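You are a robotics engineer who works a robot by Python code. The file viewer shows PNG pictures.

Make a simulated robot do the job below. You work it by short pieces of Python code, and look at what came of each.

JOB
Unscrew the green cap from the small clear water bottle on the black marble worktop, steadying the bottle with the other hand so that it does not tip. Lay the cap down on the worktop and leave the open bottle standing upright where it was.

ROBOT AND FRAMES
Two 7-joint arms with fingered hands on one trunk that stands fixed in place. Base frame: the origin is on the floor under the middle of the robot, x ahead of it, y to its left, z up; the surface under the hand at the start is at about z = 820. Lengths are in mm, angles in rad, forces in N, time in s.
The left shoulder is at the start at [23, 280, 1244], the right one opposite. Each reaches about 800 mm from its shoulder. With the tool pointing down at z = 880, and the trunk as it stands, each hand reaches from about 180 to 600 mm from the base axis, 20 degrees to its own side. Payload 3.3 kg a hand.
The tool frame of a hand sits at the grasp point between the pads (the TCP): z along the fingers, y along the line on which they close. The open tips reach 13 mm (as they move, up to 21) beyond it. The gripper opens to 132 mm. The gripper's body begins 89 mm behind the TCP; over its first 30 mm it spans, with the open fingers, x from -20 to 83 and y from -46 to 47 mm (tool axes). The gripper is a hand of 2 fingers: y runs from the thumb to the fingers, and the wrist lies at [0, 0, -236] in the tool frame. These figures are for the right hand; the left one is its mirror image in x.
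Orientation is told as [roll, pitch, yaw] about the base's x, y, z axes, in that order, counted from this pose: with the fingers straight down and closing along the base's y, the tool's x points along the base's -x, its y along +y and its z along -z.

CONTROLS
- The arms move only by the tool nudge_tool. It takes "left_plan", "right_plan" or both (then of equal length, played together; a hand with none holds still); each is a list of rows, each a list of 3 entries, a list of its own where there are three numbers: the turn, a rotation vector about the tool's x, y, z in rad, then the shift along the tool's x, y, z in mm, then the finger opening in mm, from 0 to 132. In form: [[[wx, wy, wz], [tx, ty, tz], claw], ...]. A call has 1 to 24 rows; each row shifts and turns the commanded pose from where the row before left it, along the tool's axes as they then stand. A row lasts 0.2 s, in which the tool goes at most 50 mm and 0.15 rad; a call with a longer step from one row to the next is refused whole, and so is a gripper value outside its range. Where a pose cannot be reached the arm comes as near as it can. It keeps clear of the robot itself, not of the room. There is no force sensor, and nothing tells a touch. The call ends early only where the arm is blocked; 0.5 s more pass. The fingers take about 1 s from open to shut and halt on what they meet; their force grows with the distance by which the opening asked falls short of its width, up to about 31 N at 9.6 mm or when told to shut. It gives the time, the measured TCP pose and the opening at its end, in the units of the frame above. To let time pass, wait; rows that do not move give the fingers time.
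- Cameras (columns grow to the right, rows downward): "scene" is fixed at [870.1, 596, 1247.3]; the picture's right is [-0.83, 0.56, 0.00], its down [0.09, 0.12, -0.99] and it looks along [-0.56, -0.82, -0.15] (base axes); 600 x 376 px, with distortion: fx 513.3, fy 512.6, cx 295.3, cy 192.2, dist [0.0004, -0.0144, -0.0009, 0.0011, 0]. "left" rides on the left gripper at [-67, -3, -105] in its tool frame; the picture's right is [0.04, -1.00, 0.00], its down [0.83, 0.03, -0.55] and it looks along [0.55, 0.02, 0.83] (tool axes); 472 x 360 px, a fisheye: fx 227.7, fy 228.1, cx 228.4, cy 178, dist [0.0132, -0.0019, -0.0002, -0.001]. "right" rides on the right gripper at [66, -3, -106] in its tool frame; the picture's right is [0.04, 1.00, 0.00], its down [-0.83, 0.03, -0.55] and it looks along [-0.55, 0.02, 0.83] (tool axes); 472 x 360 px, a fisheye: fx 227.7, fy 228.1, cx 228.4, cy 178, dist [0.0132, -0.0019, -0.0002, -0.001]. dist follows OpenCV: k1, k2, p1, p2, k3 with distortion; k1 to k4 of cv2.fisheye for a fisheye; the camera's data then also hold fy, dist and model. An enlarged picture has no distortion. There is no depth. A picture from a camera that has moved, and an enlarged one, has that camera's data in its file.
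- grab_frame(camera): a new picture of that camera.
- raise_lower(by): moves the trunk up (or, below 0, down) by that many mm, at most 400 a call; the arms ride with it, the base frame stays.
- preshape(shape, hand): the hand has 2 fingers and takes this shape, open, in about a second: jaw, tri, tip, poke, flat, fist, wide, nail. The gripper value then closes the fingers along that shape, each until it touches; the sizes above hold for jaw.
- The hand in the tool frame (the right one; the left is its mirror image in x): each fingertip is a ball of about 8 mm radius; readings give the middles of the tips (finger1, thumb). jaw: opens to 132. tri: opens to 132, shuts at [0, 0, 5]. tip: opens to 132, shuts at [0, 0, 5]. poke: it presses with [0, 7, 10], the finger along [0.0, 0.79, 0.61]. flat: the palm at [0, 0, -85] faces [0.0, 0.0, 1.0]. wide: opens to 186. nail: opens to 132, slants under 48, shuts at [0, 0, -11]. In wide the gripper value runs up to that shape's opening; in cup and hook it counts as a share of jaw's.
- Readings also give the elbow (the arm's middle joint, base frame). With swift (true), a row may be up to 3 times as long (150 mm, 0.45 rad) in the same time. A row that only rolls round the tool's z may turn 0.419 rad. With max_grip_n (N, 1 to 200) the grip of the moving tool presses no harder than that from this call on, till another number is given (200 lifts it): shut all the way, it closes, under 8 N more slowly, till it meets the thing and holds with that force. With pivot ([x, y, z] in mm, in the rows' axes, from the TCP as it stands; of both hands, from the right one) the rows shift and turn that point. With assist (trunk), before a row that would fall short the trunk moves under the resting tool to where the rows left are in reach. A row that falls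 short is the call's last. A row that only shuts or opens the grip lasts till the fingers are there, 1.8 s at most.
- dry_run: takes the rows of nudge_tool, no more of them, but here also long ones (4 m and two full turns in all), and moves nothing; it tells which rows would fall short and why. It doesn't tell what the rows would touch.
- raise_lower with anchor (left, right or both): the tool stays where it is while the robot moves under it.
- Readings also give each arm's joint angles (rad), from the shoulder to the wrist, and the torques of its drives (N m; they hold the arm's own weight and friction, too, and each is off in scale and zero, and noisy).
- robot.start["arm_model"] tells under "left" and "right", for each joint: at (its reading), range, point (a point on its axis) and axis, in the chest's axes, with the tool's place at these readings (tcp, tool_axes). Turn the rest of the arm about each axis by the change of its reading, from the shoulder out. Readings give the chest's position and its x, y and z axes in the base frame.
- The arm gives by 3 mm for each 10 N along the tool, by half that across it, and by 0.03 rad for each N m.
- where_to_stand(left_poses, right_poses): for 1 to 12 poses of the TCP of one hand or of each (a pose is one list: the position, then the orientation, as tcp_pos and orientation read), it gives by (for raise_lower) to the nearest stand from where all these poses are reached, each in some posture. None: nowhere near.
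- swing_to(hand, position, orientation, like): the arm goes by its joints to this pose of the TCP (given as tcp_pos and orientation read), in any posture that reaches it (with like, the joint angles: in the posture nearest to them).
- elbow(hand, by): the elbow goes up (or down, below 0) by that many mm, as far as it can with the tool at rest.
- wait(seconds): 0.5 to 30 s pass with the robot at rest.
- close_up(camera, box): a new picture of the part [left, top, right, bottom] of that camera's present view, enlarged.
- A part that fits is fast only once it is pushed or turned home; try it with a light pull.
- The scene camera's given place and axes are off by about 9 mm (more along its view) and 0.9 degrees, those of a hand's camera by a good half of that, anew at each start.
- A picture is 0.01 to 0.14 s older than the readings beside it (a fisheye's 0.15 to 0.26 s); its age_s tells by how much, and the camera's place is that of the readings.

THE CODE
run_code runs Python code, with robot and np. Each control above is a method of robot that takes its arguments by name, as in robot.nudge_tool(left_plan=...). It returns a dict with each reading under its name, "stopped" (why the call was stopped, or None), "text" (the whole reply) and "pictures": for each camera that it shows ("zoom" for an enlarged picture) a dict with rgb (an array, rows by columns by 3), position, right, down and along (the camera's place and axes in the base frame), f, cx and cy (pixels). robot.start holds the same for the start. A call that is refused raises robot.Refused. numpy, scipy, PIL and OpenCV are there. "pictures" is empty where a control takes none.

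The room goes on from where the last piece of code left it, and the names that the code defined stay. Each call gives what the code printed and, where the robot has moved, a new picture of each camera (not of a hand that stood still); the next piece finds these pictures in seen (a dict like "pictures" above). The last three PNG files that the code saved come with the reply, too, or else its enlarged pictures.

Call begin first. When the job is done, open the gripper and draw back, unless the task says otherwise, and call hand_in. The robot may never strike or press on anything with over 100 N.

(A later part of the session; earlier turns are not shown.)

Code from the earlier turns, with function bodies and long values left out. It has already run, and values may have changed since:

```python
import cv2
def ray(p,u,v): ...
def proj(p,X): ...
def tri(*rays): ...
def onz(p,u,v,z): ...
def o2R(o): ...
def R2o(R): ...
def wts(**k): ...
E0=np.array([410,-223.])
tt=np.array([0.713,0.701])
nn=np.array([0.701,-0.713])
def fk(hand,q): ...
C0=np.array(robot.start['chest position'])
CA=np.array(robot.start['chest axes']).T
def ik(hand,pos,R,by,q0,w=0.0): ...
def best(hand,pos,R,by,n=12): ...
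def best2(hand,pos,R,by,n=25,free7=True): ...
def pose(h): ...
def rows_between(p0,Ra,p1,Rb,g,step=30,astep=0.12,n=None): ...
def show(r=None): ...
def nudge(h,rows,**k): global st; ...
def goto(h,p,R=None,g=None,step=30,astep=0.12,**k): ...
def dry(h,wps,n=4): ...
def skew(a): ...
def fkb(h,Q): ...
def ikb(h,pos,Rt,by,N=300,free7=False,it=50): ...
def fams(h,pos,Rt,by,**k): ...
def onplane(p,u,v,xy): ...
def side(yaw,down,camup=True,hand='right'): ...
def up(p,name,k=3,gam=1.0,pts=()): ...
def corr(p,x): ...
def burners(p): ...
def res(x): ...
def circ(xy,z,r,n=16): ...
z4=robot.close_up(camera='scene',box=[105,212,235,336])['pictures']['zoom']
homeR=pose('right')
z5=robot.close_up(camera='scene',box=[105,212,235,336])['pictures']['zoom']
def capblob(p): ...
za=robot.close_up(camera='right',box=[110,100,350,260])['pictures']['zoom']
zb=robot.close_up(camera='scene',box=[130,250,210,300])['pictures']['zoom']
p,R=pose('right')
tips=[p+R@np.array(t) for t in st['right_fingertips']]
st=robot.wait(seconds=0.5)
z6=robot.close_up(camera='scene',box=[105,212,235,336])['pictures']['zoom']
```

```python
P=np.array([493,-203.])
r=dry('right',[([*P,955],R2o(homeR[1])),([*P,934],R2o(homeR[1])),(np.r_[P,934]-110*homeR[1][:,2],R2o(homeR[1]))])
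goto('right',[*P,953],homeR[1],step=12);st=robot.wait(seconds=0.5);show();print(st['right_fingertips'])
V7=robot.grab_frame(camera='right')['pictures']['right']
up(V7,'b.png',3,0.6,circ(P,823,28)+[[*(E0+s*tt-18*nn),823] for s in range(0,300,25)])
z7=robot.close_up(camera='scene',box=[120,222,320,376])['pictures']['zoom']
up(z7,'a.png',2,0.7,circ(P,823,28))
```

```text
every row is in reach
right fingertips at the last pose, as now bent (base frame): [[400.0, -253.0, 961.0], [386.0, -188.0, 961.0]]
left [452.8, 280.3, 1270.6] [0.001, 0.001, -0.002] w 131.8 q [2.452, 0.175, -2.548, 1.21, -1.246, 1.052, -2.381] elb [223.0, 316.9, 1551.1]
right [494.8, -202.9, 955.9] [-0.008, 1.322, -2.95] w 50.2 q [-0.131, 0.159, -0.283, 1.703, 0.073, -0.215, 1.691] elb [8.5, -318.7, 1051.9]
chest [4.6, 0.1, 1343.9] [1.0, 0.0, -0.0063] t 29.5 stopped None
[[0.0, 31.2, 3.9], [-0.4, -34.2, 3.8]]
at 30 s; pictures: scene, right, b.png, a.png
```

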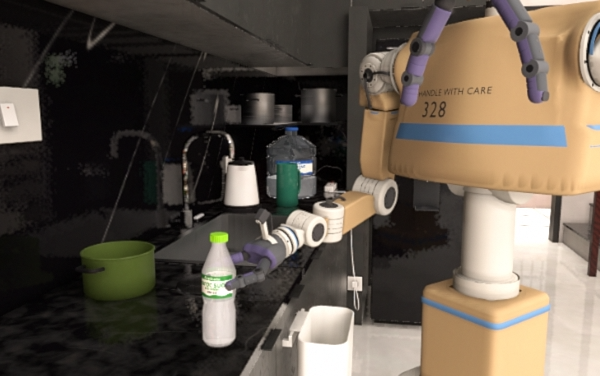

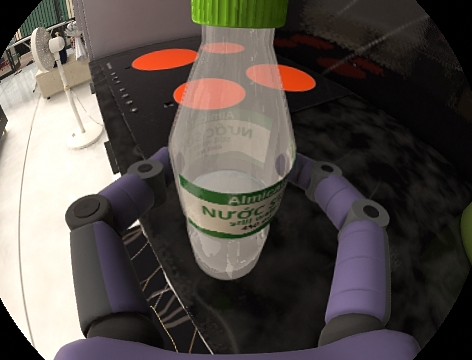

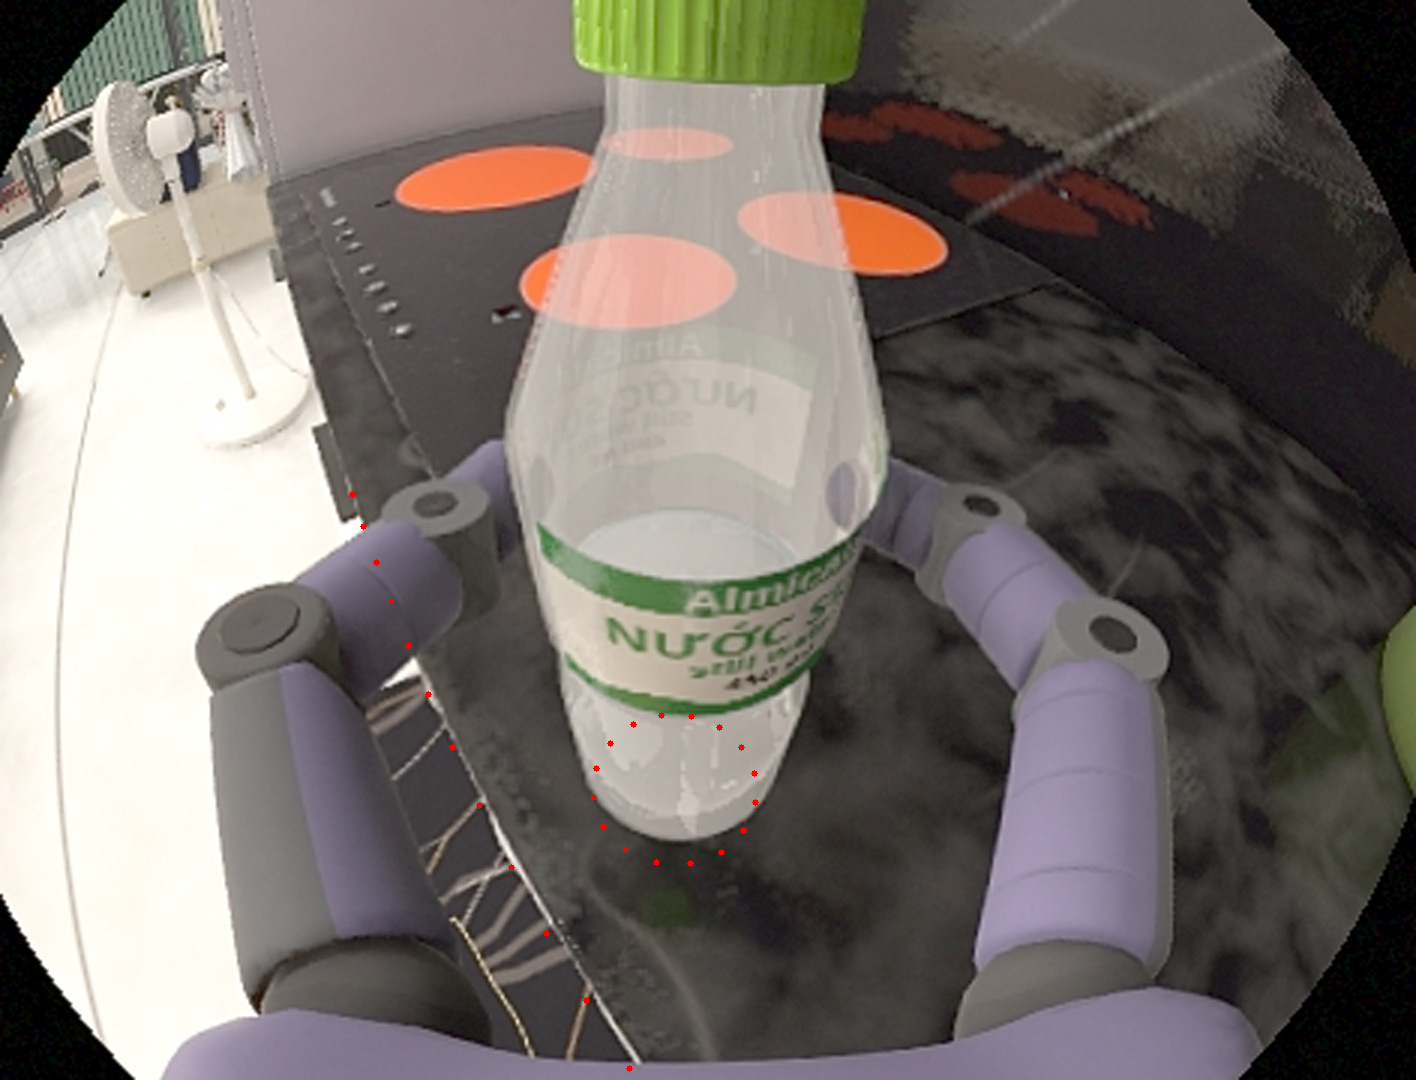

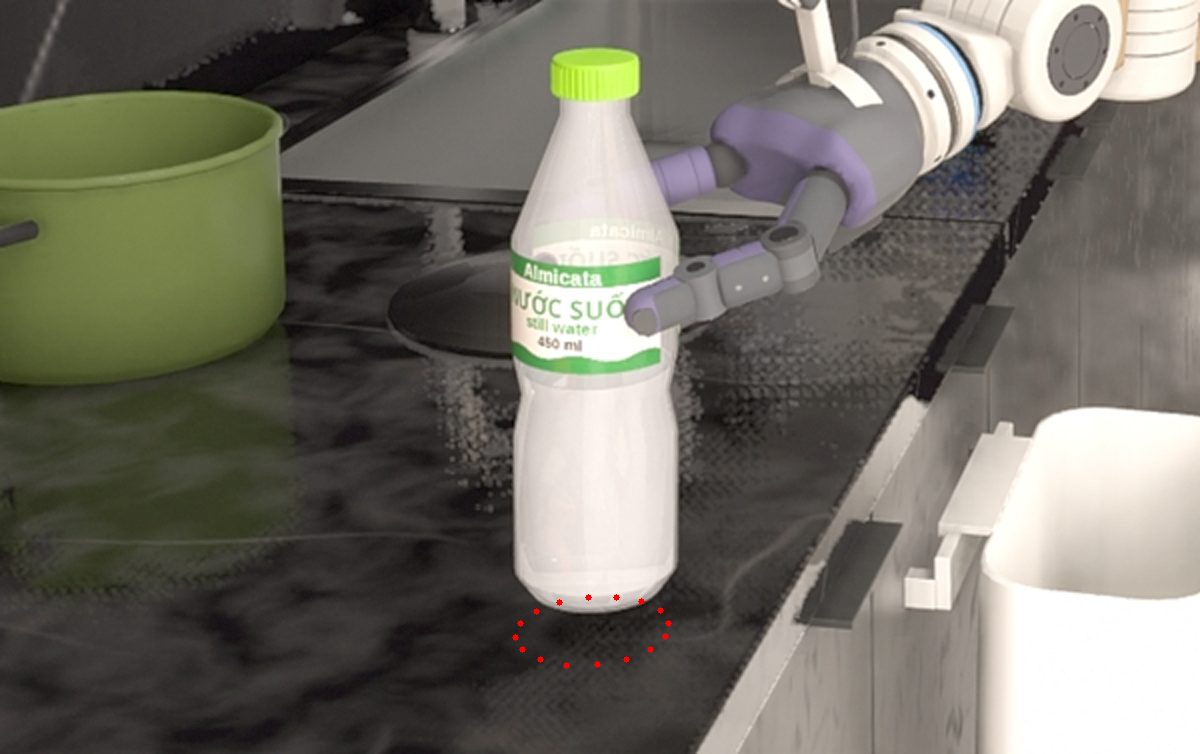

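```python
goto('right',[*P,940],homeR[1],step=4);show()
goto('right',[*P,933],homeR[1],step=1.5);st=robot.wait(seconds=0.5);show();print(st['right_fingertips'],st['right_joint torques'])
z8=robot.close_up(camera='scene',box=[120,222,320,376])['pictures']['zoom']
print(capblob(z7),capblob(z8))
up(z8,'a.png',2,0.7,circ(P,823,28))
```

```text
left [452.9, 280.4, 1270.6] [0.001, 0.001, -0.002] w 131.8 q [2.452, 0.175, -2.548, 1.21, -1.246, 1.052, -2.381] elb [223.0, 316.9, 1551.1]
right [491.5, -203.1, 939.1] [-0.01, 1.322, -2.952] w 50.2 q [-0.134, 0.154, -0.284, 1.646, 0.075, -0.155, 1.689] elb [7.4, -315.7, 1054.7]
chest [4.6, 0.1, 1343.9] [1.0, 0.0, -0.0063] t 30.8 stopped None
left [452.7, 280.5, 1270.5] [-0.001, 0.001, -0.002] w 131.8 q [2.45, 0.175, -2.55, 1.208, -1.244, 1.054, -2.381] elb [223.0, 316.9, 1551.1]
right [493.5, -202.7, 935.1] [-0.006, 1.323, -2.949] w 50.2 q [-0.124, 0.147, -0.284, 1.614, 0.075, -0.134, 1.689] elb [11.0, -314.5, 1052.7]
chest [4.3, 0.3, 1344.0] [1.0, 0.0, -0.006] t 32.6 stopped None
[[0.0, 31.2, 3.9], [-0.4, -34.2, 3.8]] [3.4, 0.03, 0.35, 3.92, -0.01, 0.12, 0.05]
(array([297.2,  37.1]), array([ 276,   24,   43,   27, 1030], dtype=int32)) (array([298.3,  64. ]), array([ 277,   51,   43,   27, 1054], dtype=int32))
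at 33 s; pictures: scene, right, a.png
```

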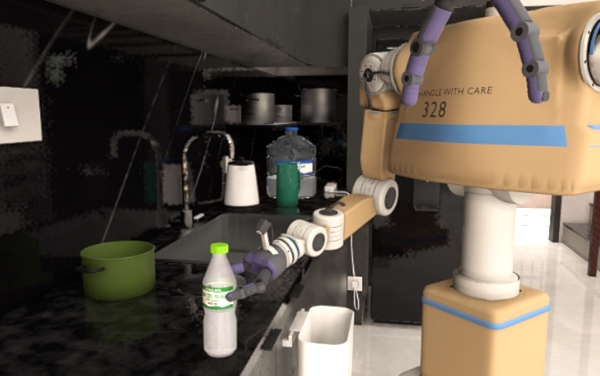

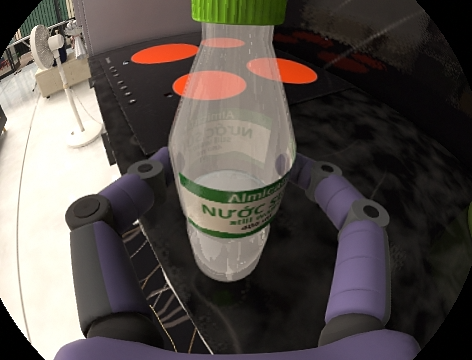

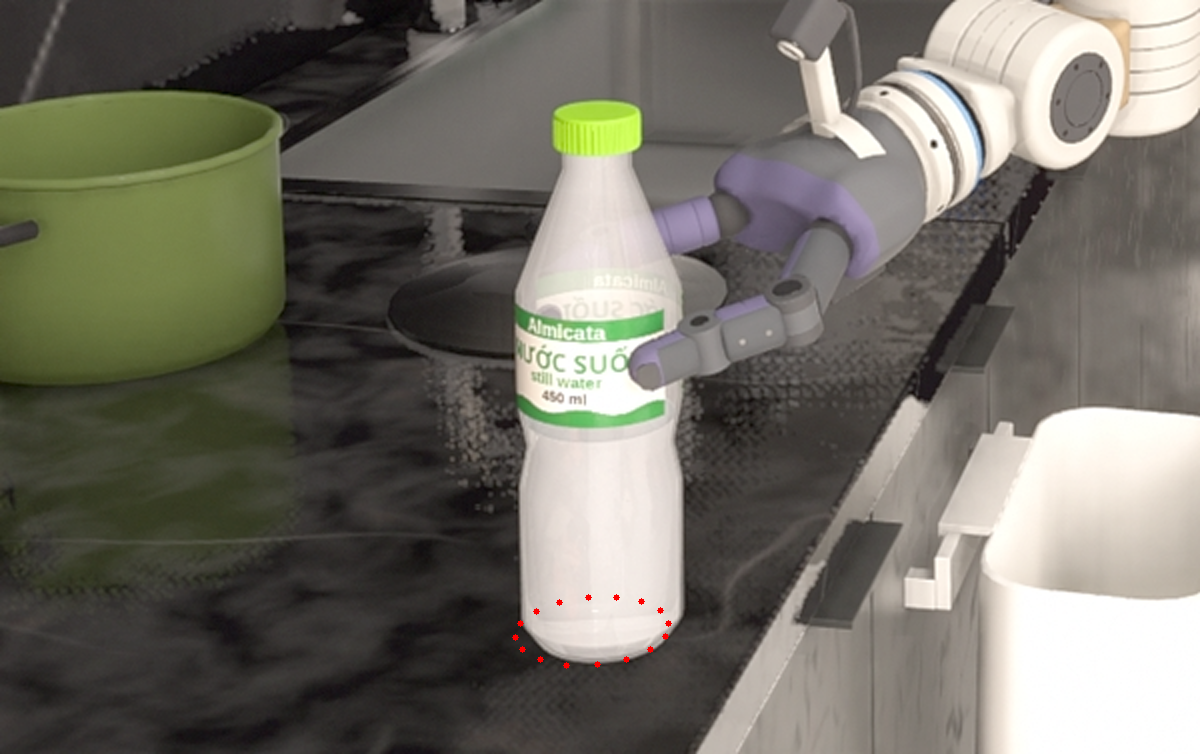

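```python
p,R=pose('right')
nudge('right',[[[0,0,0],(R.T@[0,0,-0.75]).tolist(),0]]*2);st=robot.wait(seconds=0.5);show();print(st['right_joint torques'])
placeR=pose('right')
nudge('right',[[[0,0,0],[0,0,0],g] for g in (50,56,62,70,85,100)]);show()
z9=robot.close_up(camera='scene',box=[120,222,320,376])['pictures']['zoom']
print(capblob(z9))
```

```text
left [452.6, 280.6, 1270.5] [-0.001, 0.001, -0.002] w 131.8 q [2.449, 0.173, -2.552, 1.206, -1.244, 1.054, -2.381] elb [222.9, 315.0, 1552.3]
right [495.1, -201.4, 934.5] [-0.014, 1.328, -2.954] w 50.2 q [-0.117, 0.147, -0.284, 1.604, 0.072, -0.127, 1.691] elb [12.2, -314.6, 1055.4]
chest [4.7, 0.8, 1343.0] [1.0, 0.0, -0.0056] t 33.6 stopped None
[2.13, 0.03, 0.16, 2.41, -0.1, -0.63, 0.01]
left [452.8, 280.4, 1270.6] [0.001, 0.001, -0.002] w 131.8 q [2.45, 0.175, -2.55, 1.208, -1.246, 1.054, -2.381] elb [226.4, 317.6, 1551.8]
right [494.9, -201.6, 930.6] [-0.008, 1.321, -2.952] w 97.7 q [-0.117, 0.145, -0.284, 1.595, 0.073, -0.124, 1.689] elb [12.2, -314.6, 1055.4]
chest [5.3, 0.6, 1342.9] [1.0, 0.0, -0.0061] t 36.6 stopped None
(array([295.1,  64.9]), array([ 274,   51,   43,   28, 1058], dtype=int32))
at 37 s; pictures: scene, right, 170_zoom.png
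```

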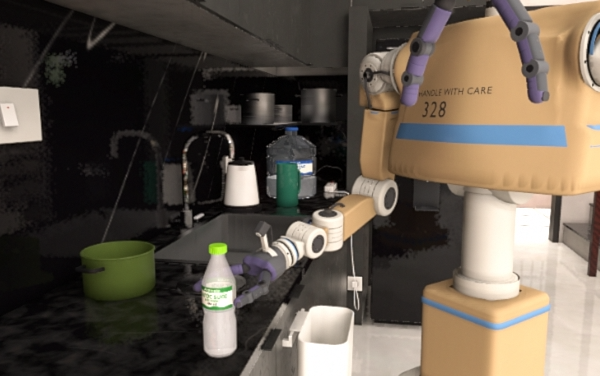

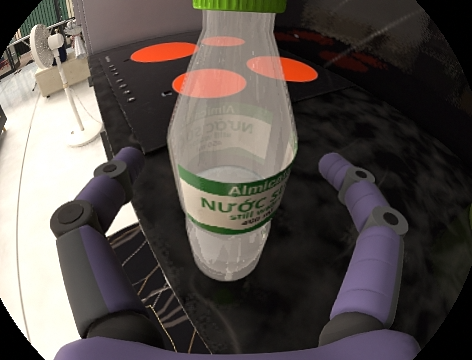

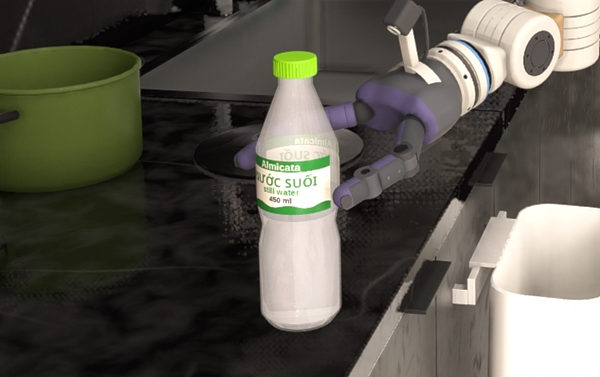

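```python
p,R=pose('right')
goto('right',p-90*R[:,2],R,step=15,max_grip_n=200);show()
V8=robot.grab_frame(camera='right')['pictures']['right'];backR=pose('right')
goto('right',[405,-300,1010],R,step=25)
goto('right',[440,-400,1130],side(0.2,0.2),g=60,step=30);show()
for pos in ([440,-380,1130],[440,-330,1130],[*P,1100],[*P,1060]):
    print(pos,[(round(float(s[0]),2),s[1].round(2).tolist(),s[2].round().tolist()) for s in fams('right',pos,o2R([0,0,0]),100,free7=True,N=250)[:3]])
```

```text
left [452.5, 280.2, 1270.6] [0.001, 0.001, -0.002] w 131.8 q [2.447, 0.173, -2.55, 1.206, -1.244, 1.054, -2.381] elb [225.2, 313.7, 1550.2]
right [408.3, -220.2, 953.2] [-0.008, 1.321, -2.952] w 97.7 q [-0.417, 0.232, -0.267, 1.916, 0.112, -0.14, 1.684] elb [-71.5, -342.6, 1073.9]
chest [4.4, 0.4, 1343.4] [1.0, 0.0, -0.0054] t 38.3 stopped None
left [453.1, 279.4, 1271.6] [0.001, 0.001, -0.002] w 131.8 q [2.449, 0.175, -2.55, 1.208, -1.244, 1.054, -2.381] elb [223.3, 315.4, 1551.2]
right [439.3, -399.6, 1130.5] [-0.016, 1.37, -2.964] w 59.4 q [-0.557, 0.876, 0.346, 2.227, -0.185, -0.271, 2.525] elb [-50.5, -509.9, 1177.4]
chest [4.7, -1.5, 1343.0] [1.0, 0.0, -0.0057] t 41.4 stopped None
[440, -380, 1130] [(0.22, [2.17, -0.18, 2.25, 1.49, 1.05, 0.61, 1.86], [275.0, -250.0, 1488.0]), (0.22, [2.19, 0.62, -2.34, 1.44, -1.25, 0.52, 0.71], [238.0, -434.0, 1467.0]), (0.08, [-1.01, 2.49, 0.92, 1.41, -1.35, 0.47, 0.67], [241.0, -439.0, 1455.0])]
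[440, -330, 1130] [(0.21, [2.16, 0.55, -2.25, 1.5, -1.25, 0.5, 0.86], [250.0, -415.0, 1469.0]), (0.13, [2.24, -0.27, 2.4, 1.57, 0.95, 0.63, 1.9], [262.0, -222.0, 1501.0]), (0.01, [-1.05, 2.56, 1.03, 1.47, -1.37, 0.44, 0.81], [254.0, -421.0, 1454.0])]
[np.float64(493.0), np.float64(-203.0), 1100] [(0.23, [2.01, 0.1, -2.34, 1.13, -1.08, 0.68, 1.04], [296.0, -289.0, 1446.0]), (0.0, [2.04, -0.4, 2.45, 1.12, 1.11, 0.67, -3.83], [279.0, -183.0, 1443.0])]
[np.float64(493.0), np.float64(-203.0), 1060] [(0.31, [1.9, 0.12, -2.26, 1.1, -1.12, 0.56, 1.0], [306.0, -294.0, 1415.0]), (0.01, [1.99, -0.39, 2.53, 1.16, 0.94, 0.64, 8.63], [285.0, -183.0, 1429.0])]
at 41 s; pictures: scene, right
```

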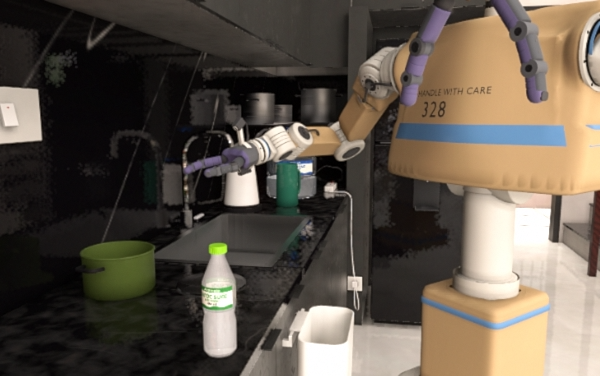

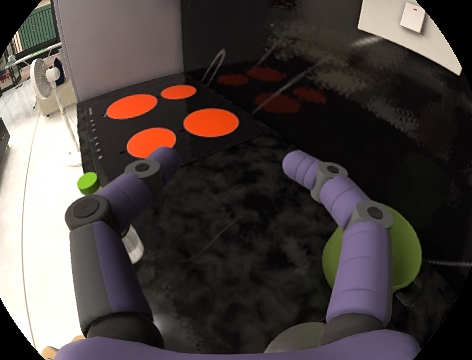

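```python
def path_report(h,qb,by):
    qa=np.array(st[h+'_joint angles']);Q=np.linspace(qa,qb,9)
    p,R,Ps,_=fkb(h,Q);C=C0+[0,0,by]
    for i in range(9):
        t=CA@p[i]+C;w=CA@Ps[i,5]+C;e=CA@Ps[i,3]+C
        print(t.round(),'d',round((t[:2]-E0)@nn),'wrist',w.round(),'d',round((w[:2]-E0)@nn),'elb',e.round())
f=fams('right',[440,-330,1130],o2R([0,0,-1.2]),100,N=300)
qb=[s[1] for s in f if s[1][2]<-2 and s[1][0]>1.5][0];print(qb)
path_report('right',qb,100)
```

```text
[ 2.159  0.554 -2.25   1.499 -1.255  0.503  2.059]
[ 436. -399. 1128.] d 144 wrist [ 209. -444. 1177.] d 17 elb [ -52. -510. 1178.]
[ 459. -290. 1113.] d 82 wrist [ 254. -398. 1156.] d 15 elb [   5. -497. 1147.]
[ 459. -176. 1115.] d 1 wrist [ 297. -343. 1154.] d 6 elb [  72. -482. 1137.]
[ 433.  -83. 1114.] d -84 wrist [ 331. -291. 1164.] d -7 elb [ 140. -468. 1151.]
[ 396.  -33. 1097.] d -145 wrist [ 358. -251. 1181.] d -17 elb [ 200. -454. 1188.]
[ 375.  -40. 1066.] d -155 wrist [ 381. -232. 1203.] d -13 elb [ 247. -441. 1245.]
[ 383. -102. 1045.] d -105 wrist [ 407. -241. 1235.] d 10 elb [ 272. -430. 1315.]
[ 414. -206. 1061.] d -9 wrist [ 431. -275. 1287.] d 51 elb [ 274. -421. 1393.]
[ 440. -330. 1130.] d 97 wrist [ 440. -330. 1366.] d 97 elb [ 250. -415. 1469.]
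at 41 s; pictures: none, as the robot has not moved
```

```python
st=robot.raise_lower(by=60)
tg=[440,-330,1180]
f=fams('right',tg,o2R([0,0,-1.2]),160,N=300)
qb=[s[1] for s in f if s[1][2]<-2 and s[1][0]>1.5][0];print(qb)
try:
    st=robot.swing_to(hand='right',position=tg,orientation=[0,0,-1.2],like=qb.tolist())
except robot.Refused as e: print('refused',e)
show()
```

```text
[ 2.154  0.55  -2.285  1.514 -1.206  0.498  2.083]
left [453.3, 279.4, 1332.7] [0.001, 0.001, -0.002] w 131.8 q [2.452, 0.178, -2.546, 1.216, -1.243, 1.049, -2.374] elb [221.4, 313.9, 1614.2]
right [439.5, -329.6, 1180.2] [0.001, 0.001, -1.204] w 59.4 q [2.149, 0.557, -2.281, 1.534, -1.206, 0.492, 2.098] elb [247.8, -416.3, 1528.4]
chest [6.9, -0.7, 1404.0] [1.0, 0.0, -0.005] t 47.9 stopped None
at 48 s; pictures: scene, right, left
```

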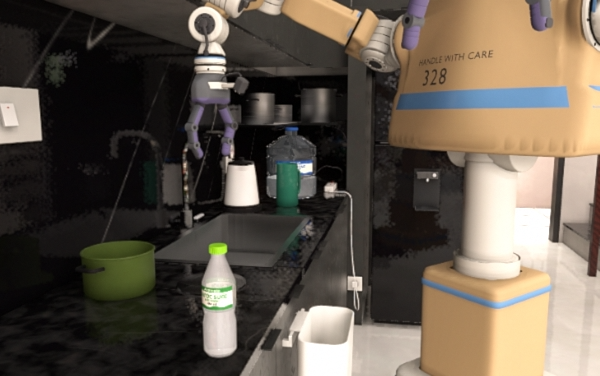

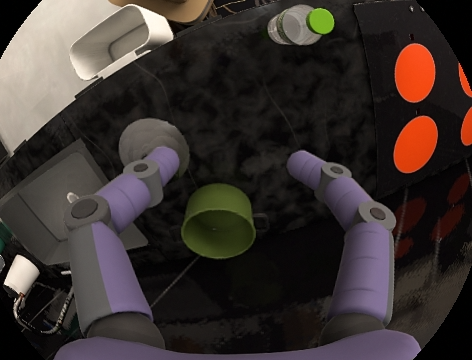

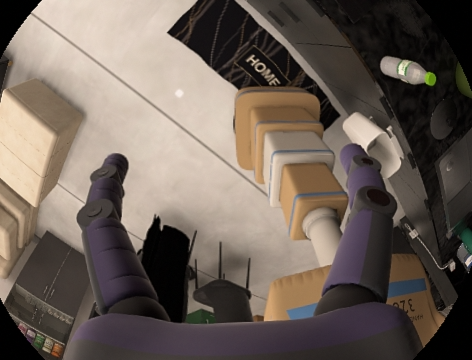

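```python
P=np.array([494.5,-201.])
for yaw in (-0.85,-1.0):
  RL=side(yaw,0.3,camup=False,hand='left')
  for nm,pos in (('far',np.r_[P,925]-200*RL[:,2]),('pre',np.r_[P,925]-100*RL[:,2]),('P',np.r_[P,925])):
    print(yaw,nm,pos.round(),[(round(float(s[0]),2),s[1].round(2).tolist(),s[2].round().tolist()) for s in fams('left',pos,RL,-50,N=200)[:2]])
RL=side(-0.9,0.3,camup=False,hand='left')
tl=[470,-40,1170]
f=fams('left',tl,RL,160,N=300);print([(round(float(s[0]),2),s[1].round(2).tolist(),s[2].round().tolist()) for s in f[:3]])
```

```text
-0.85 far [368. -57. 984.] [(0.28, [1.46, 0.26, -2.27, 2.23, 0.84, -1.02, -0.53], [305.0, 334.0, 1139.0]), (0.27, [0.05, -0.03, -0.57, 2.24, -0.48, -0.98, -1.26], [56.0, 255.0, 903.0])]
-0.85 pre [ 431. -129.  955.] [(0.6, [1.0, 0.2, -1.6, 1.8, 0.19, -0.8, -0.55], [265.0, 309.0, 1031.0])]
-0.85 P [ 494. -201.  925.] [(0.3, [1.04, -0.1, -1.61, 1.23, 0.11, -0.52, -0.43], [267.0, 222.0, 1043.0])]
-1.0 far [391. -40. 984.] [(0.37, [0.26, 0.05, -0.36, 2.14, -1.03, -0.75, -0.79], [120.0, 286.0, 917.0]), (0.35, [1.5, 0.49, -2.13, 2.17, 0.39, -0.66, -0.27], [288.0, 396.0, 1154.0])]
-1.0 pre [ 443. -121.  955.] [(0.68, [1.08, 0.28, -1.58, 1.75, -0.0, -0.54, -0.42], [274.0, 334.0, 1053.0]), (0.1, [0.25, -0.3, -0.31, 1.71, -0.75, -0.78, -1.42], [112.0, 185.0, 931.0])]
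-1.0 P [ 494. -201.  925.] [(0.34, [1.04, -0.06, -1.51, 1.18, -0.03, -0.31, -0.48], [270.0, 234.0, 1043.0])]
[(0.65, [0.51, 0.26, -0.71, 1.87, -0.51, -0.6, -0.84], [177.0, 337.0, 1161.0]), (0.63, [1.35, 0.46, -1.93, 1.88, 0.23, -0.55, -0.22], [285.0, 386.0, 1330.0])]
at 48 s; pictures: none, as the robot has not moved
```

```python
RL=side(-0.95,0.3,camup=False,hand='left')
tl=[440,-20,1200]
f=fams('left',tl,RL,160,N=300);qb=[s[1] for s in f if s[1][2]<-1.4][0];print(qb)
path_report('left',qb,160)
try:
    st=robot.swing_to(hand='left',position=tl,orientation=R2o(RL).tolist(),like=qb.tolist())
except robot.Refused as e: print('refused',e)
show()
```

```text
[ 1.55   0.533 -2.106  2.061  0.301 -0.565 -0.144]
[ 450.  280. 1327.] d -331 wrist [ 453.  280. 1563.] d -329 elb [ 228.  316. 1608.]
[ 473.  266. 1262.] d -304 wrist [ 466.  265. 1498.] d -308 elb [ 248.  328. 1583.]
[ 488.  229. 1203.] d -268 wrist [ 466.  246. 1438.] d -295 elb [ 264.  339. 1556.]
[ 490.  176. 1156.] d -228 wrist [ 454.  227. 1384.] d -290 elb [ 277.  351. 1528.]
[ 481.  113. 1129.] d -190 wrist [ 432.  207. 1340.] d -292 elb [ 287.  362. 1498.]
[ 465.   53. 1124.] d -158 wrist [ 403.  190. 1307.] d -299 elb [ 292.  374. 1468.]
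[ 450.    6. 1141.] d -135 wrist [ 371.  176. 1285.] d -312 elb [ 293.  385. 1437.]
[ 441.  -19. 1170.] d -123 wrist [ 339.  167. 1273.] d -328 elb [ 291.  396. 1408.]
[ 440.  -20. 1200.] d -124 wrist [ 309.  164. 1270.] d -347 elb [ 285.  407. 1379.]
left [441.5, -20.4, 1198.6] [0.019, 1.271, 2.215] w 131.8 q [1.52, 0.538, -2.093, 2.063, 0.302, -0.571, -0.155] elb [281.7, 405.0, 1376.3]
right [439.2, -330.0, 1180.3] [-0.001, 0.001, -1.204] w 59.4 q [2.147, 0.559, -2.283, 1.534, -1.206, 0.492, 2.098] elb [247.8, -416.3, 1528.4]
chest [6.8, -0.7, 1404.5] [1.0, 0.0, -0.0049] t 50.6 stopped None
at 51 s; pictures: scene, left
```

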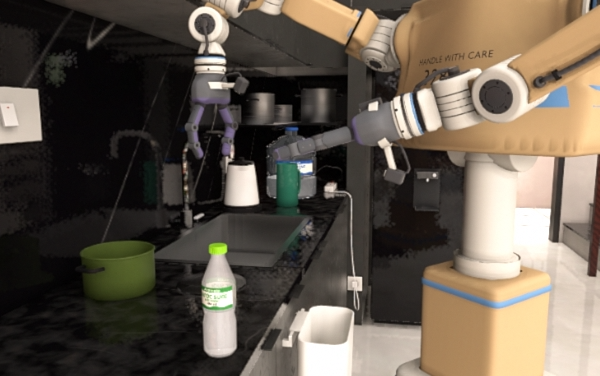

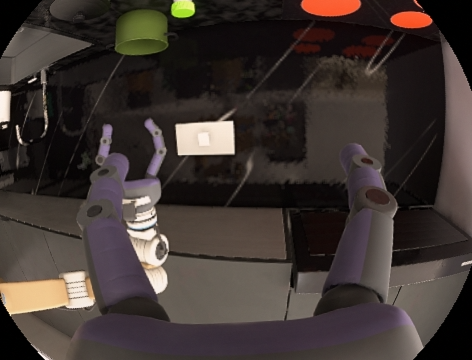

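```python
for pos in ([440,-330,1050],[440,-330,1030],[460,-290,1050],[*P,1050]):
    print(pos,[(round(float(s[0]),2),s[1].round(2).tolist()) for s in fams('right',pos,o2R([0,0,-1.2]),-50,N=250) if s[1][2]<-2][:1])
st=robot.raise_lower(by=-150);show()
st=robot.raise_lower(by=-55,anchor='right');show()
```

```text
[440, -330, 1050] [(0.09, [2.3, 0.48, -2.27, 1.39, -1.38, 0.66, 1.95])]
[440, -330, 1030] [(0.2, [2.31, 0.48, -2.37, 1.46, -1.24, 0.67, 2.04])]
[460, -290, 1050] [(0.18, [2.31, 0.32, -2.39, 1.32, -1.22, 0.79, 2.05])]
[np.float64(494.5), np.float64(-201.0), 1050] [(0.13, [2.19, -0.01, -2.44, 0.95, -1.23, 0.98, 2.06])]
left [440.2, -21.0, 1048.7] [0.011, 1.269, 2.207] w 131.8 q [0.977, 0.607, -1.337, 2.077, -0.187, -0.569, -0.396] elb [237.0, 427.1, 1115.6]
right [438.6, -331.0, 1029.9] [0.001, 0.001, -1.204] w 59.4 q [2.005, 0.632, -1.97, 1.482, -1.459, 0.347, 2.005] elb [255.1, -433.1, 1345.3]
chest [7.6, 0.3, 1253.9] [0.9999, 0.0, -0.0165] t 52.9 stopped None
left [441.5, -20.2, 993.5] [0.015, 1.271, 2.207] w 131.8 q [0.759, 0.532, -1.016, 2.079, -0.403, -0.592, -0.497] elb [210.0, 404.4, 1015.7]
right [440.6, -329.6, 1031.5] [0.001, 0.001, -1.204] w 59.4 q [2.203, 0.571, -2.091, 1.447, -1.475, 0.515, 1.97] elb [244.2, -416.8, 1335.8]
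chest [8.6, -1.0, 1197.8] [0.9996, 0.0, -0.0286] t 54.3 stopped None
at 54 s; pictures: scene, right, left
```

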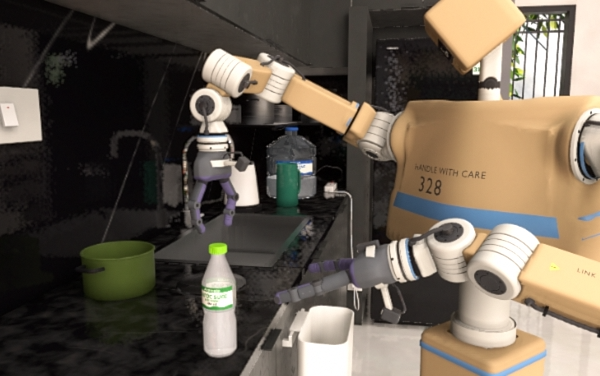

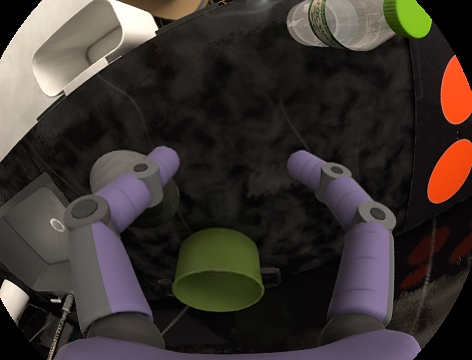

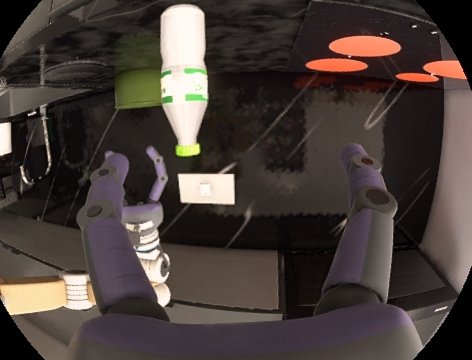

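```python
GL=np.r_[P,928]
r=dry('left',[(GL-110*RL[:,2],R2o(RL)),(GL,R2o(RL)),(GL+8*RL[:,2],R2o(RL))],n=6)
r=dry('right',[([465,-280,1052],[0,0,-1.2]),([*P,1052],[0,0,-1.2]),([*P,1012],[0,0,-1.2])],n=6)
goto('left',GL-110*RL[:,2],RL,step=20);st=robot.wait(seconds=0.5);show()
L1=robot.grab_frame(camera='left')['pictures']['left']
p,R=pose('left');tips=[p+R@np.array(t) for t in st['left_fingertips']]
up(L1,'b.png',3,1.0,tips+circ(P,823,28)+circ(P,953,30.5)+circ(P,1022,16))
```

```text
every row is in reach
left fingertips at the last pose, as now bent (base frame): [[440.0, -253.0, 925.0], [560.0, -167.0, 926.0]]
every row is in reach
right fingertips at the last pose, as now bent (base frame): [[529.0, -187.0, 1005.0], [458.0, -215.0, 1005.0]]
left [431.6, -116.2, 962.3] [-0.008, 1.268, 2.184] w 131.8 q [0.703, 0.229, -1.152, 1.855, -0.175, -0.682, -0.773] elb [216.8, 320.2, 983.1]
right [440.1, -329.7, 1029.7] [0.001, 0.001, -1.204] w 59.4 q [2.199, 0.571, -2.091, 1.447, -1.473, 0.513, 1.972] elb [244.2, -414.7, 1332.8]
chest [9.8, -1.9, 1198.3] [0.9996, 0.0, -0.0284] t 57.1 stopped None
at 57 s; pictures: scene, left, b.png
```

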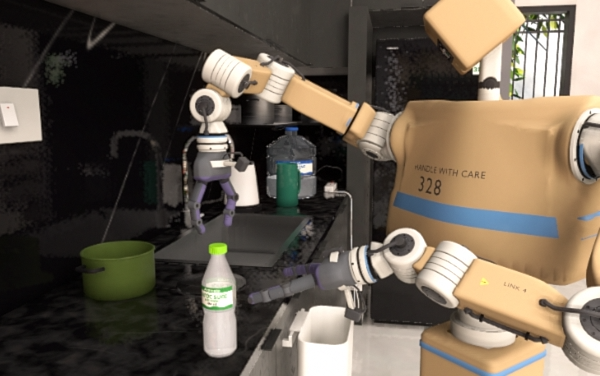

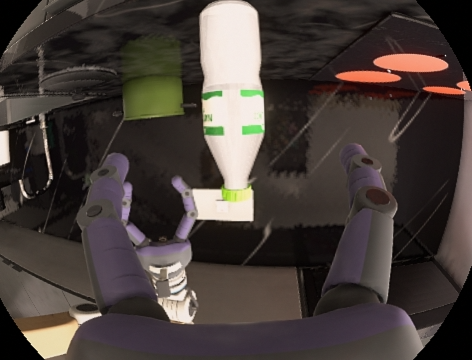

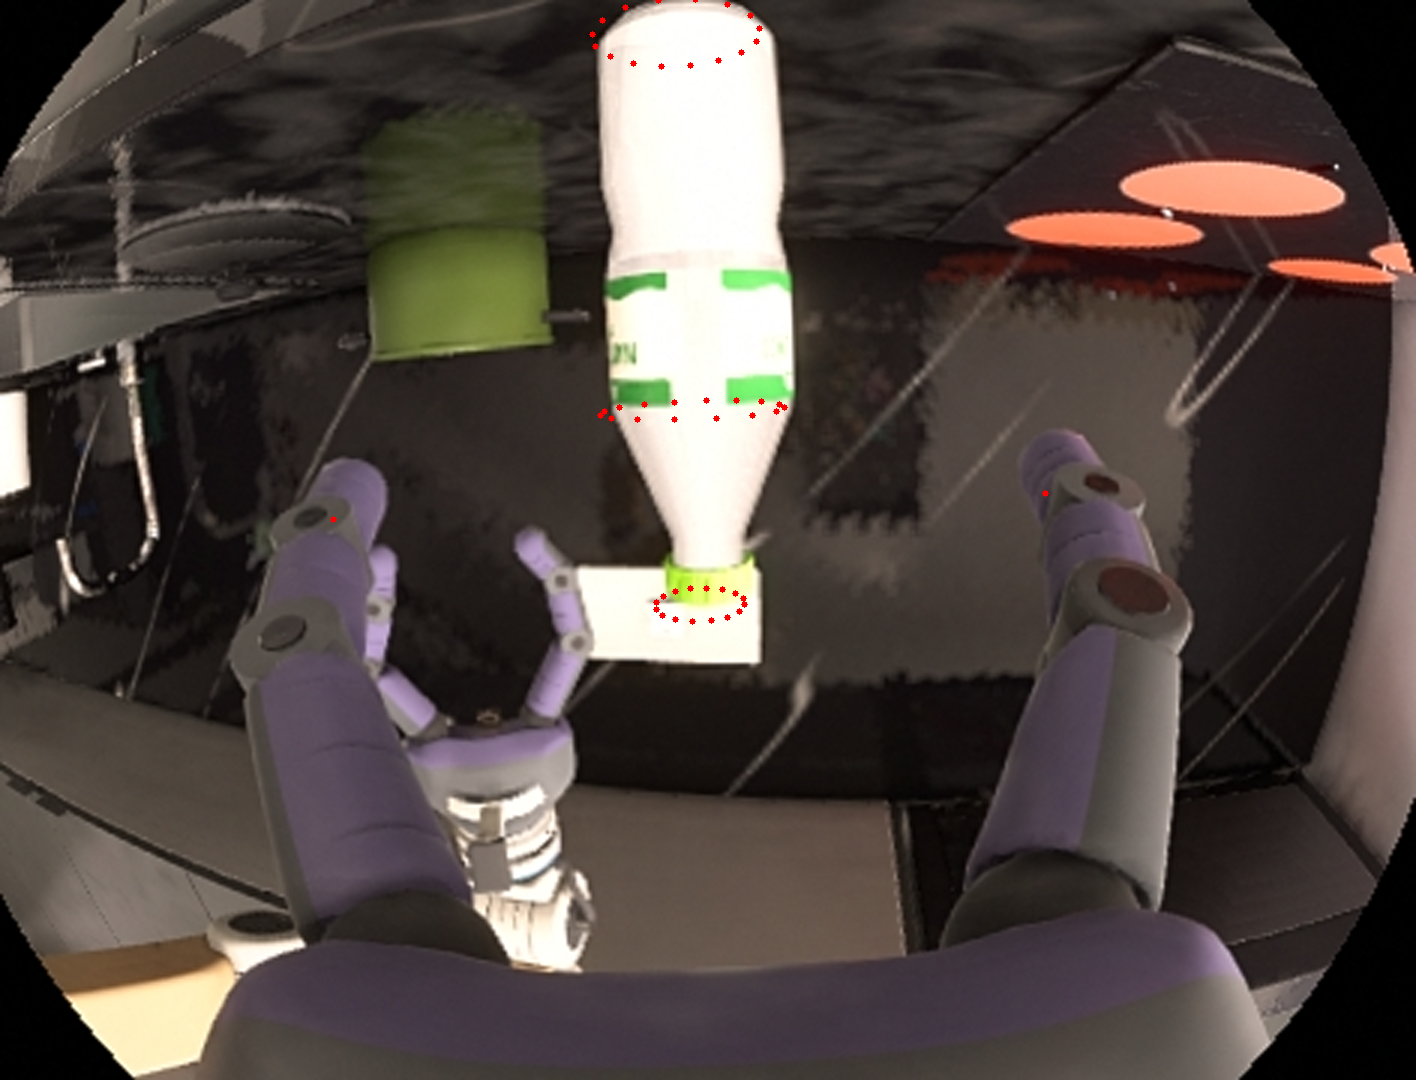

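```python
goto('left',GL-30*RL[:,2],RL,step=15)
goto('left',GL+1*RL[:,2],RL,step=7)
nudge('left',[[[0,0,0],[0,0,0],78]]);st=robot.wait(seconds=0.5);show();print(st['left_fingertips'])
L2=robot.grab_frame(camera='left')['pictures']['left']
p,R=pose('left');tips=[p+R@np.array(t) for t in st['left_fingertips']]
up(L2,'b.png',3,1.3,tips+circ(P,928,30)+circ(P,1008,16))
z10=robot.close_up(camera='scene',box=[120,222,320,376])['pictures']['zoom']
up(z10,'a.png',2,0.8,tips);print(capblob(z10))
```

```text
left [494.4, -201.4, 926.9] [0.006, 1.27, 2.194] w 78.6 q [0.812, -0.105, -1.185, 1.236, -0.105, -0.412, -0.848] elb [235.2, 226.7, 1001.2]
right [440.1, -329.7, 1029.7] [0.001, 0.001, -1.204] w 59.4 q [2.199, 0.571, -2.091, 1.449, -1.473, 0.513, 1.974] elb [246.3, -419.1, 1334.8]
chest [10.8, -1.2, 1197.8] [0.9996, 0.0, -0.0286] t 62.1 stopped None
[[-0.5, 46.5, 5.1], [-0.5, -48.1, 4.7]]
(array([295. ,  64.7]), array([ 274,   51,   43,   28, 1076], dtype=int32))
at 62 s; pictures: scene, left, b.png, a.png
```

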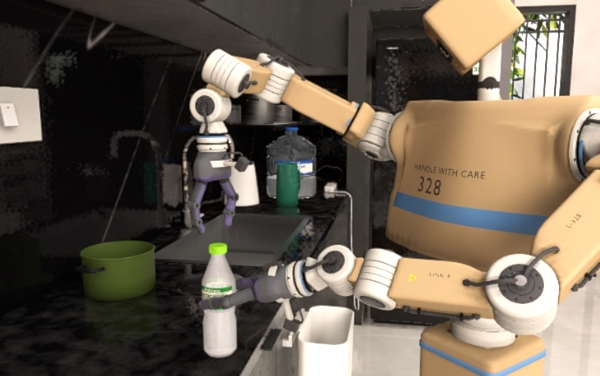

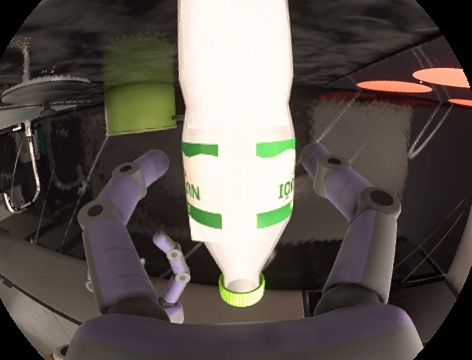

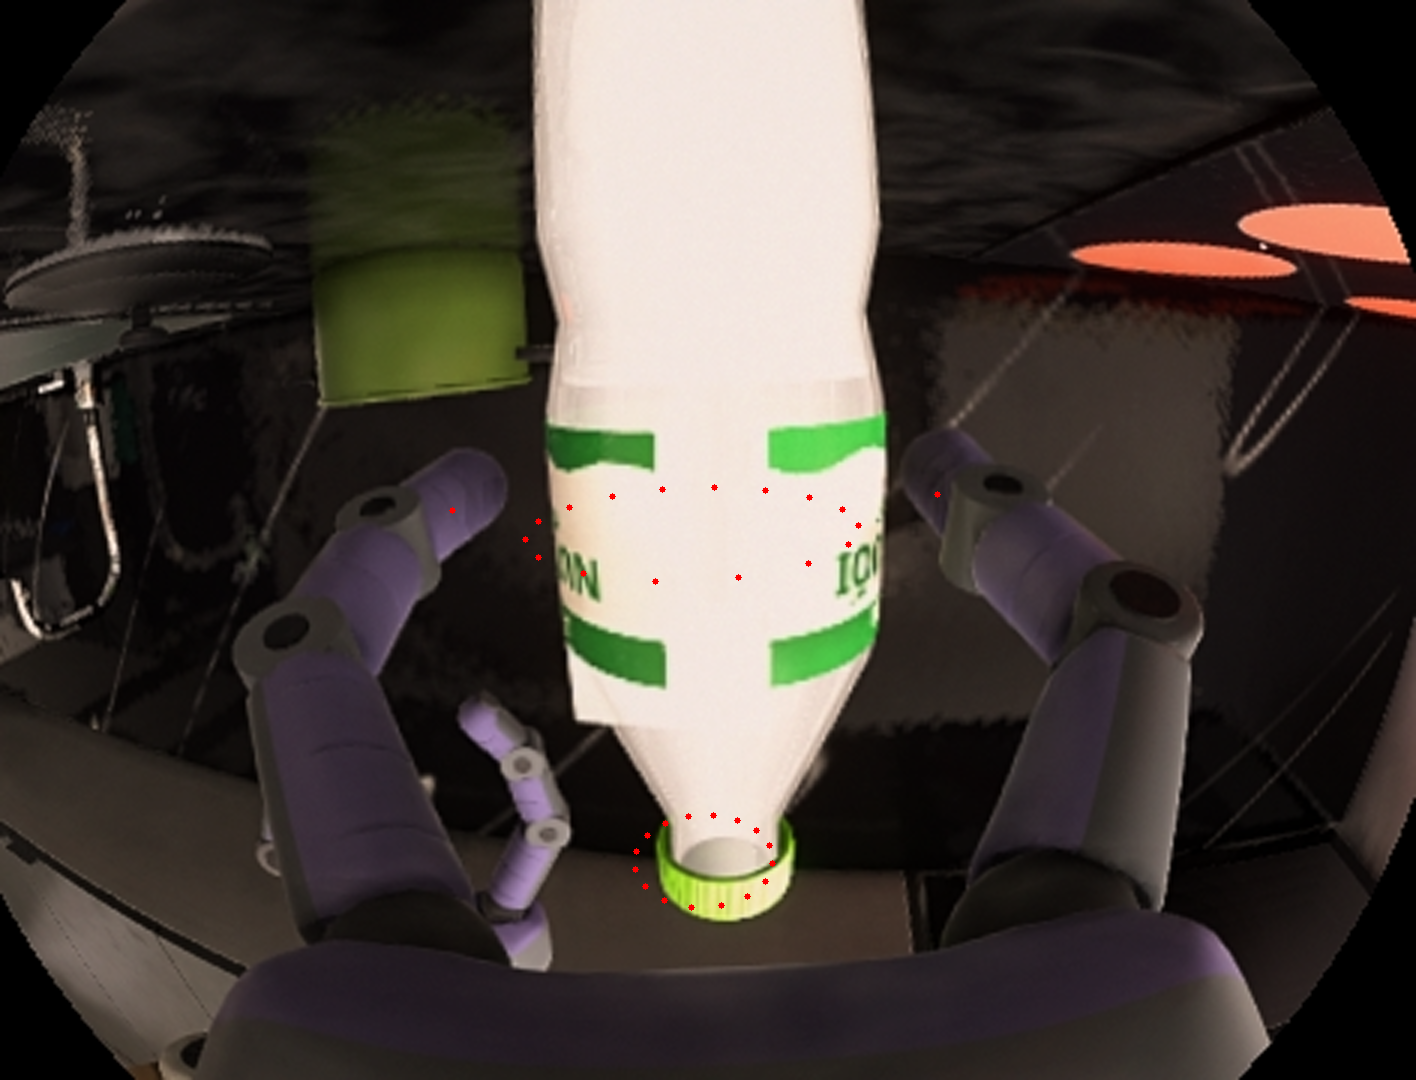

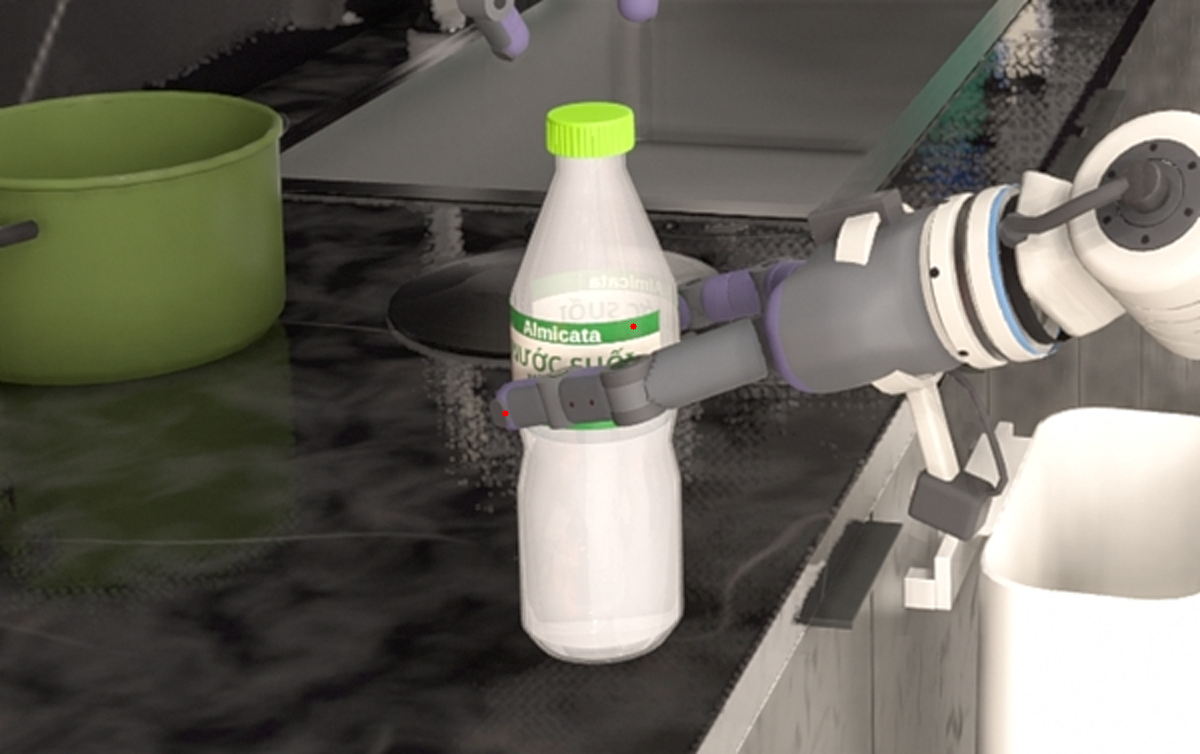

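```python
nudge('left',[[[0,0,0],[1.5,-1.3,0.3],78],[[0,0,0],[1.5,-1.3,0.3],74],[[0,0,0],[0,0,0],68],[[0,0,0],[0,0,0],62]],max_grip_n=26)
nudge('left',[[[0,0,0],[0,0,0],0]],max_grip_n=26);st=robot.wait(seconds=0.5);show();print(st['left_fingertips'])
holdL=pose('left')
z11=robot.close_up(camera='scene',box=[120,222,320,376])['pictures']['zoom'];print(capblob(z11))
```

```text
left [497.4, -203.8, 930.0] [0.006, 1.27, 2.194] w 48.2 q [0.82, -0.11, -1.18, 1.225, -0.113, -0.408, -0.843] elb [235.5, 220.9, 1004.7]
right [440.2, -329.7, 1029.7] [0.001, 0.001, -1.204] w 59.4 q [2.199, 0.571, -2.091, 1.449, -1.473, 0.513, 1.974] elb [246.3, -419.1, 1334.8]
chest [10.9, -1.3, 1197.8] [0.9996, 0.0001, -0.0287] t 65.8 stopped None
[[0.2, 31.8, 4.5], [-0.1, -31.0, 4.7]]
(array([301. ,  64.2]), array([ 280,   51,   43,   28, 1077], dtype=int32))
at 66 s; pictures: scene, left, 201_zoom.png
```

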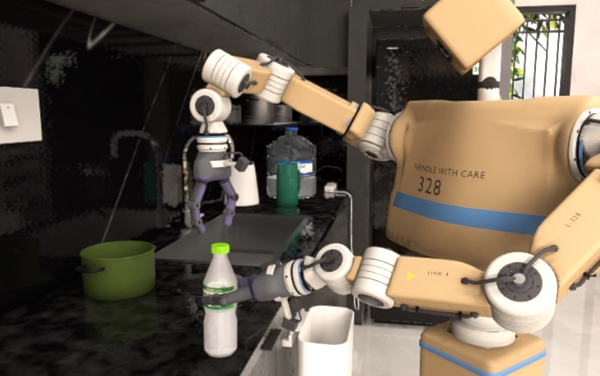

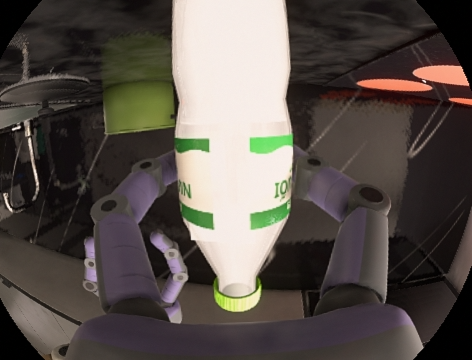

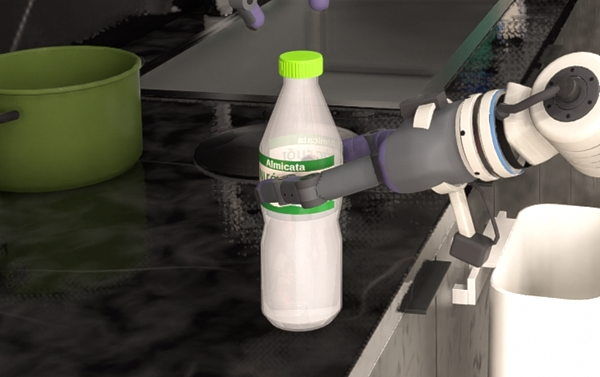

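```python
def tiltinfo(z):
    im=z['rgb'].astype(int).min(2);out=[]
    for v in (90,250,280,305):
        m=np.where(im[v,235:365]>110)[0];out.append(235+(m[0]+m[-1])/2)
    return capblob(z)[0],out
def zb():
    return robot.close_up(camera='scene',box=[120,222,320,376])['pictures']['zoom']
print(tiltinfo(z9),tiltinfo(z10),tiltinfo(z11))
st=robot.wait(seconds=3);show();print(st['left_fingertips'],st['left_joint torques'])
z12=zb();print(tiltinfo(z12))
```

```text
(array([295.1,  64.9]), [np.float64(295.5), np.float64(299.0), np.float64(299.5), np.float64(300.0)]) (array([295. ,  64.7]), [np.float64(295.5), np.float64(299.0), np.float64(300.0), np.float64(300.5)]) (array([301. ,  64.2]), [np.float64(300.5), np.float64(301.0), np.float64(301.0), np.float64(301.0)])
left [497.4, -203.8, 929.9] [0.006, 1.27, 2.194] w 48.2 q [0.82, -0.112, -1.18, 1.225, -0.113, -0.408, -0.843] elb [235.5, 220.9, 1004.7]
right [440.2, -329.7, 1029.7] [0.001, 0.001, -1.204] w 59.4 q [2.199, 0.571, -2.091, 1.449, -1.473, 0.513, 1.974] elb [246.3, -419.1, 1334.8]
chest [10.8, -1.3, 1197.8] [0.9996, 0.0, -0.0287] t 68.8 stopped None
[[0.2, 31.8, 4.5], [-0.1, -31.0, 4.7]] [12.49, -5.39, 4.23, 3.9, 0.73, 0.36, 0.0]
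(array([300.7,  64.3]), [np.float64(300.5), np.float64(301.0), np.float64(301.5), np.float64(301.5)])
at 69 s; pictures: scene, 204_zoom.png
```

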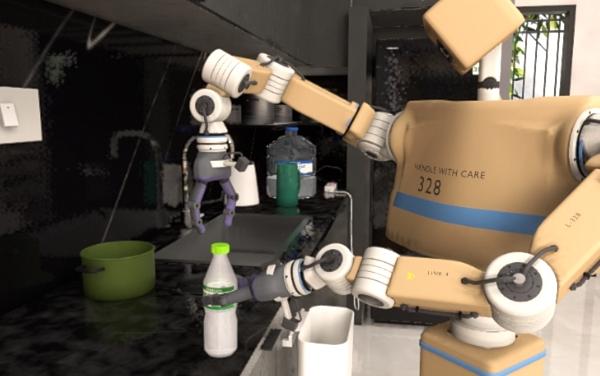

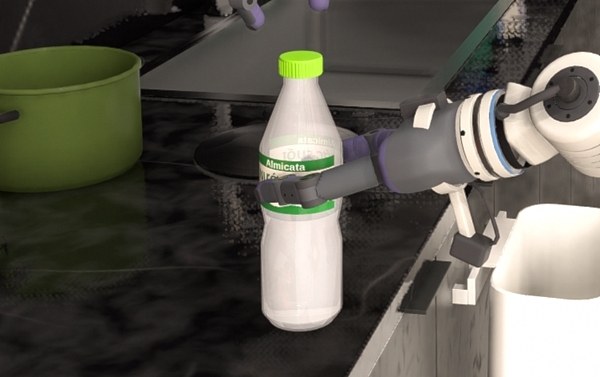

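```python
p,R=pose('left');hz=np.r_[R[:2,2],0];hz/=np.linalg.norm(hz)
nudge('left',[[[0,0,0],(R.T@(hz*0.9-0.25*R[:,1])).tolist(),0]]*2)
z12=zb();print(tiltinfo(z12))
goto('right',[462,-285,1054],[0,0,-1.2],step=15,max_grip_n=200);show()
```

```text
(array([298.9,  64.4]), [np.float64(299.0), np.float64(301.0), np.float64(301.5), np.float64(301.5)])
left [499.4, -203.9, 930.1] [0.006, 1.27, 2.199] w 48.1 q [0.824, -0.117, -1.18, 1.213, -0.113, -0.405, -0.843] elb [240.2, 217.5, 1003.6]
right [460.5, -285.4, 1052.8] [-0.003, 0.002, -1.195] w 59.4 q [2.274, 0.351, -2.251, 1.314, -1.358, 0.71, 2.012] elb [252.7, -360.1, 1363.4]
chest [10.9, -0.7, 1197.7] [0.9996, -0.0001, -0.0287] t 70.6 stopped None
at 71 s; pictures: scene, right, 207_zoom.png
```

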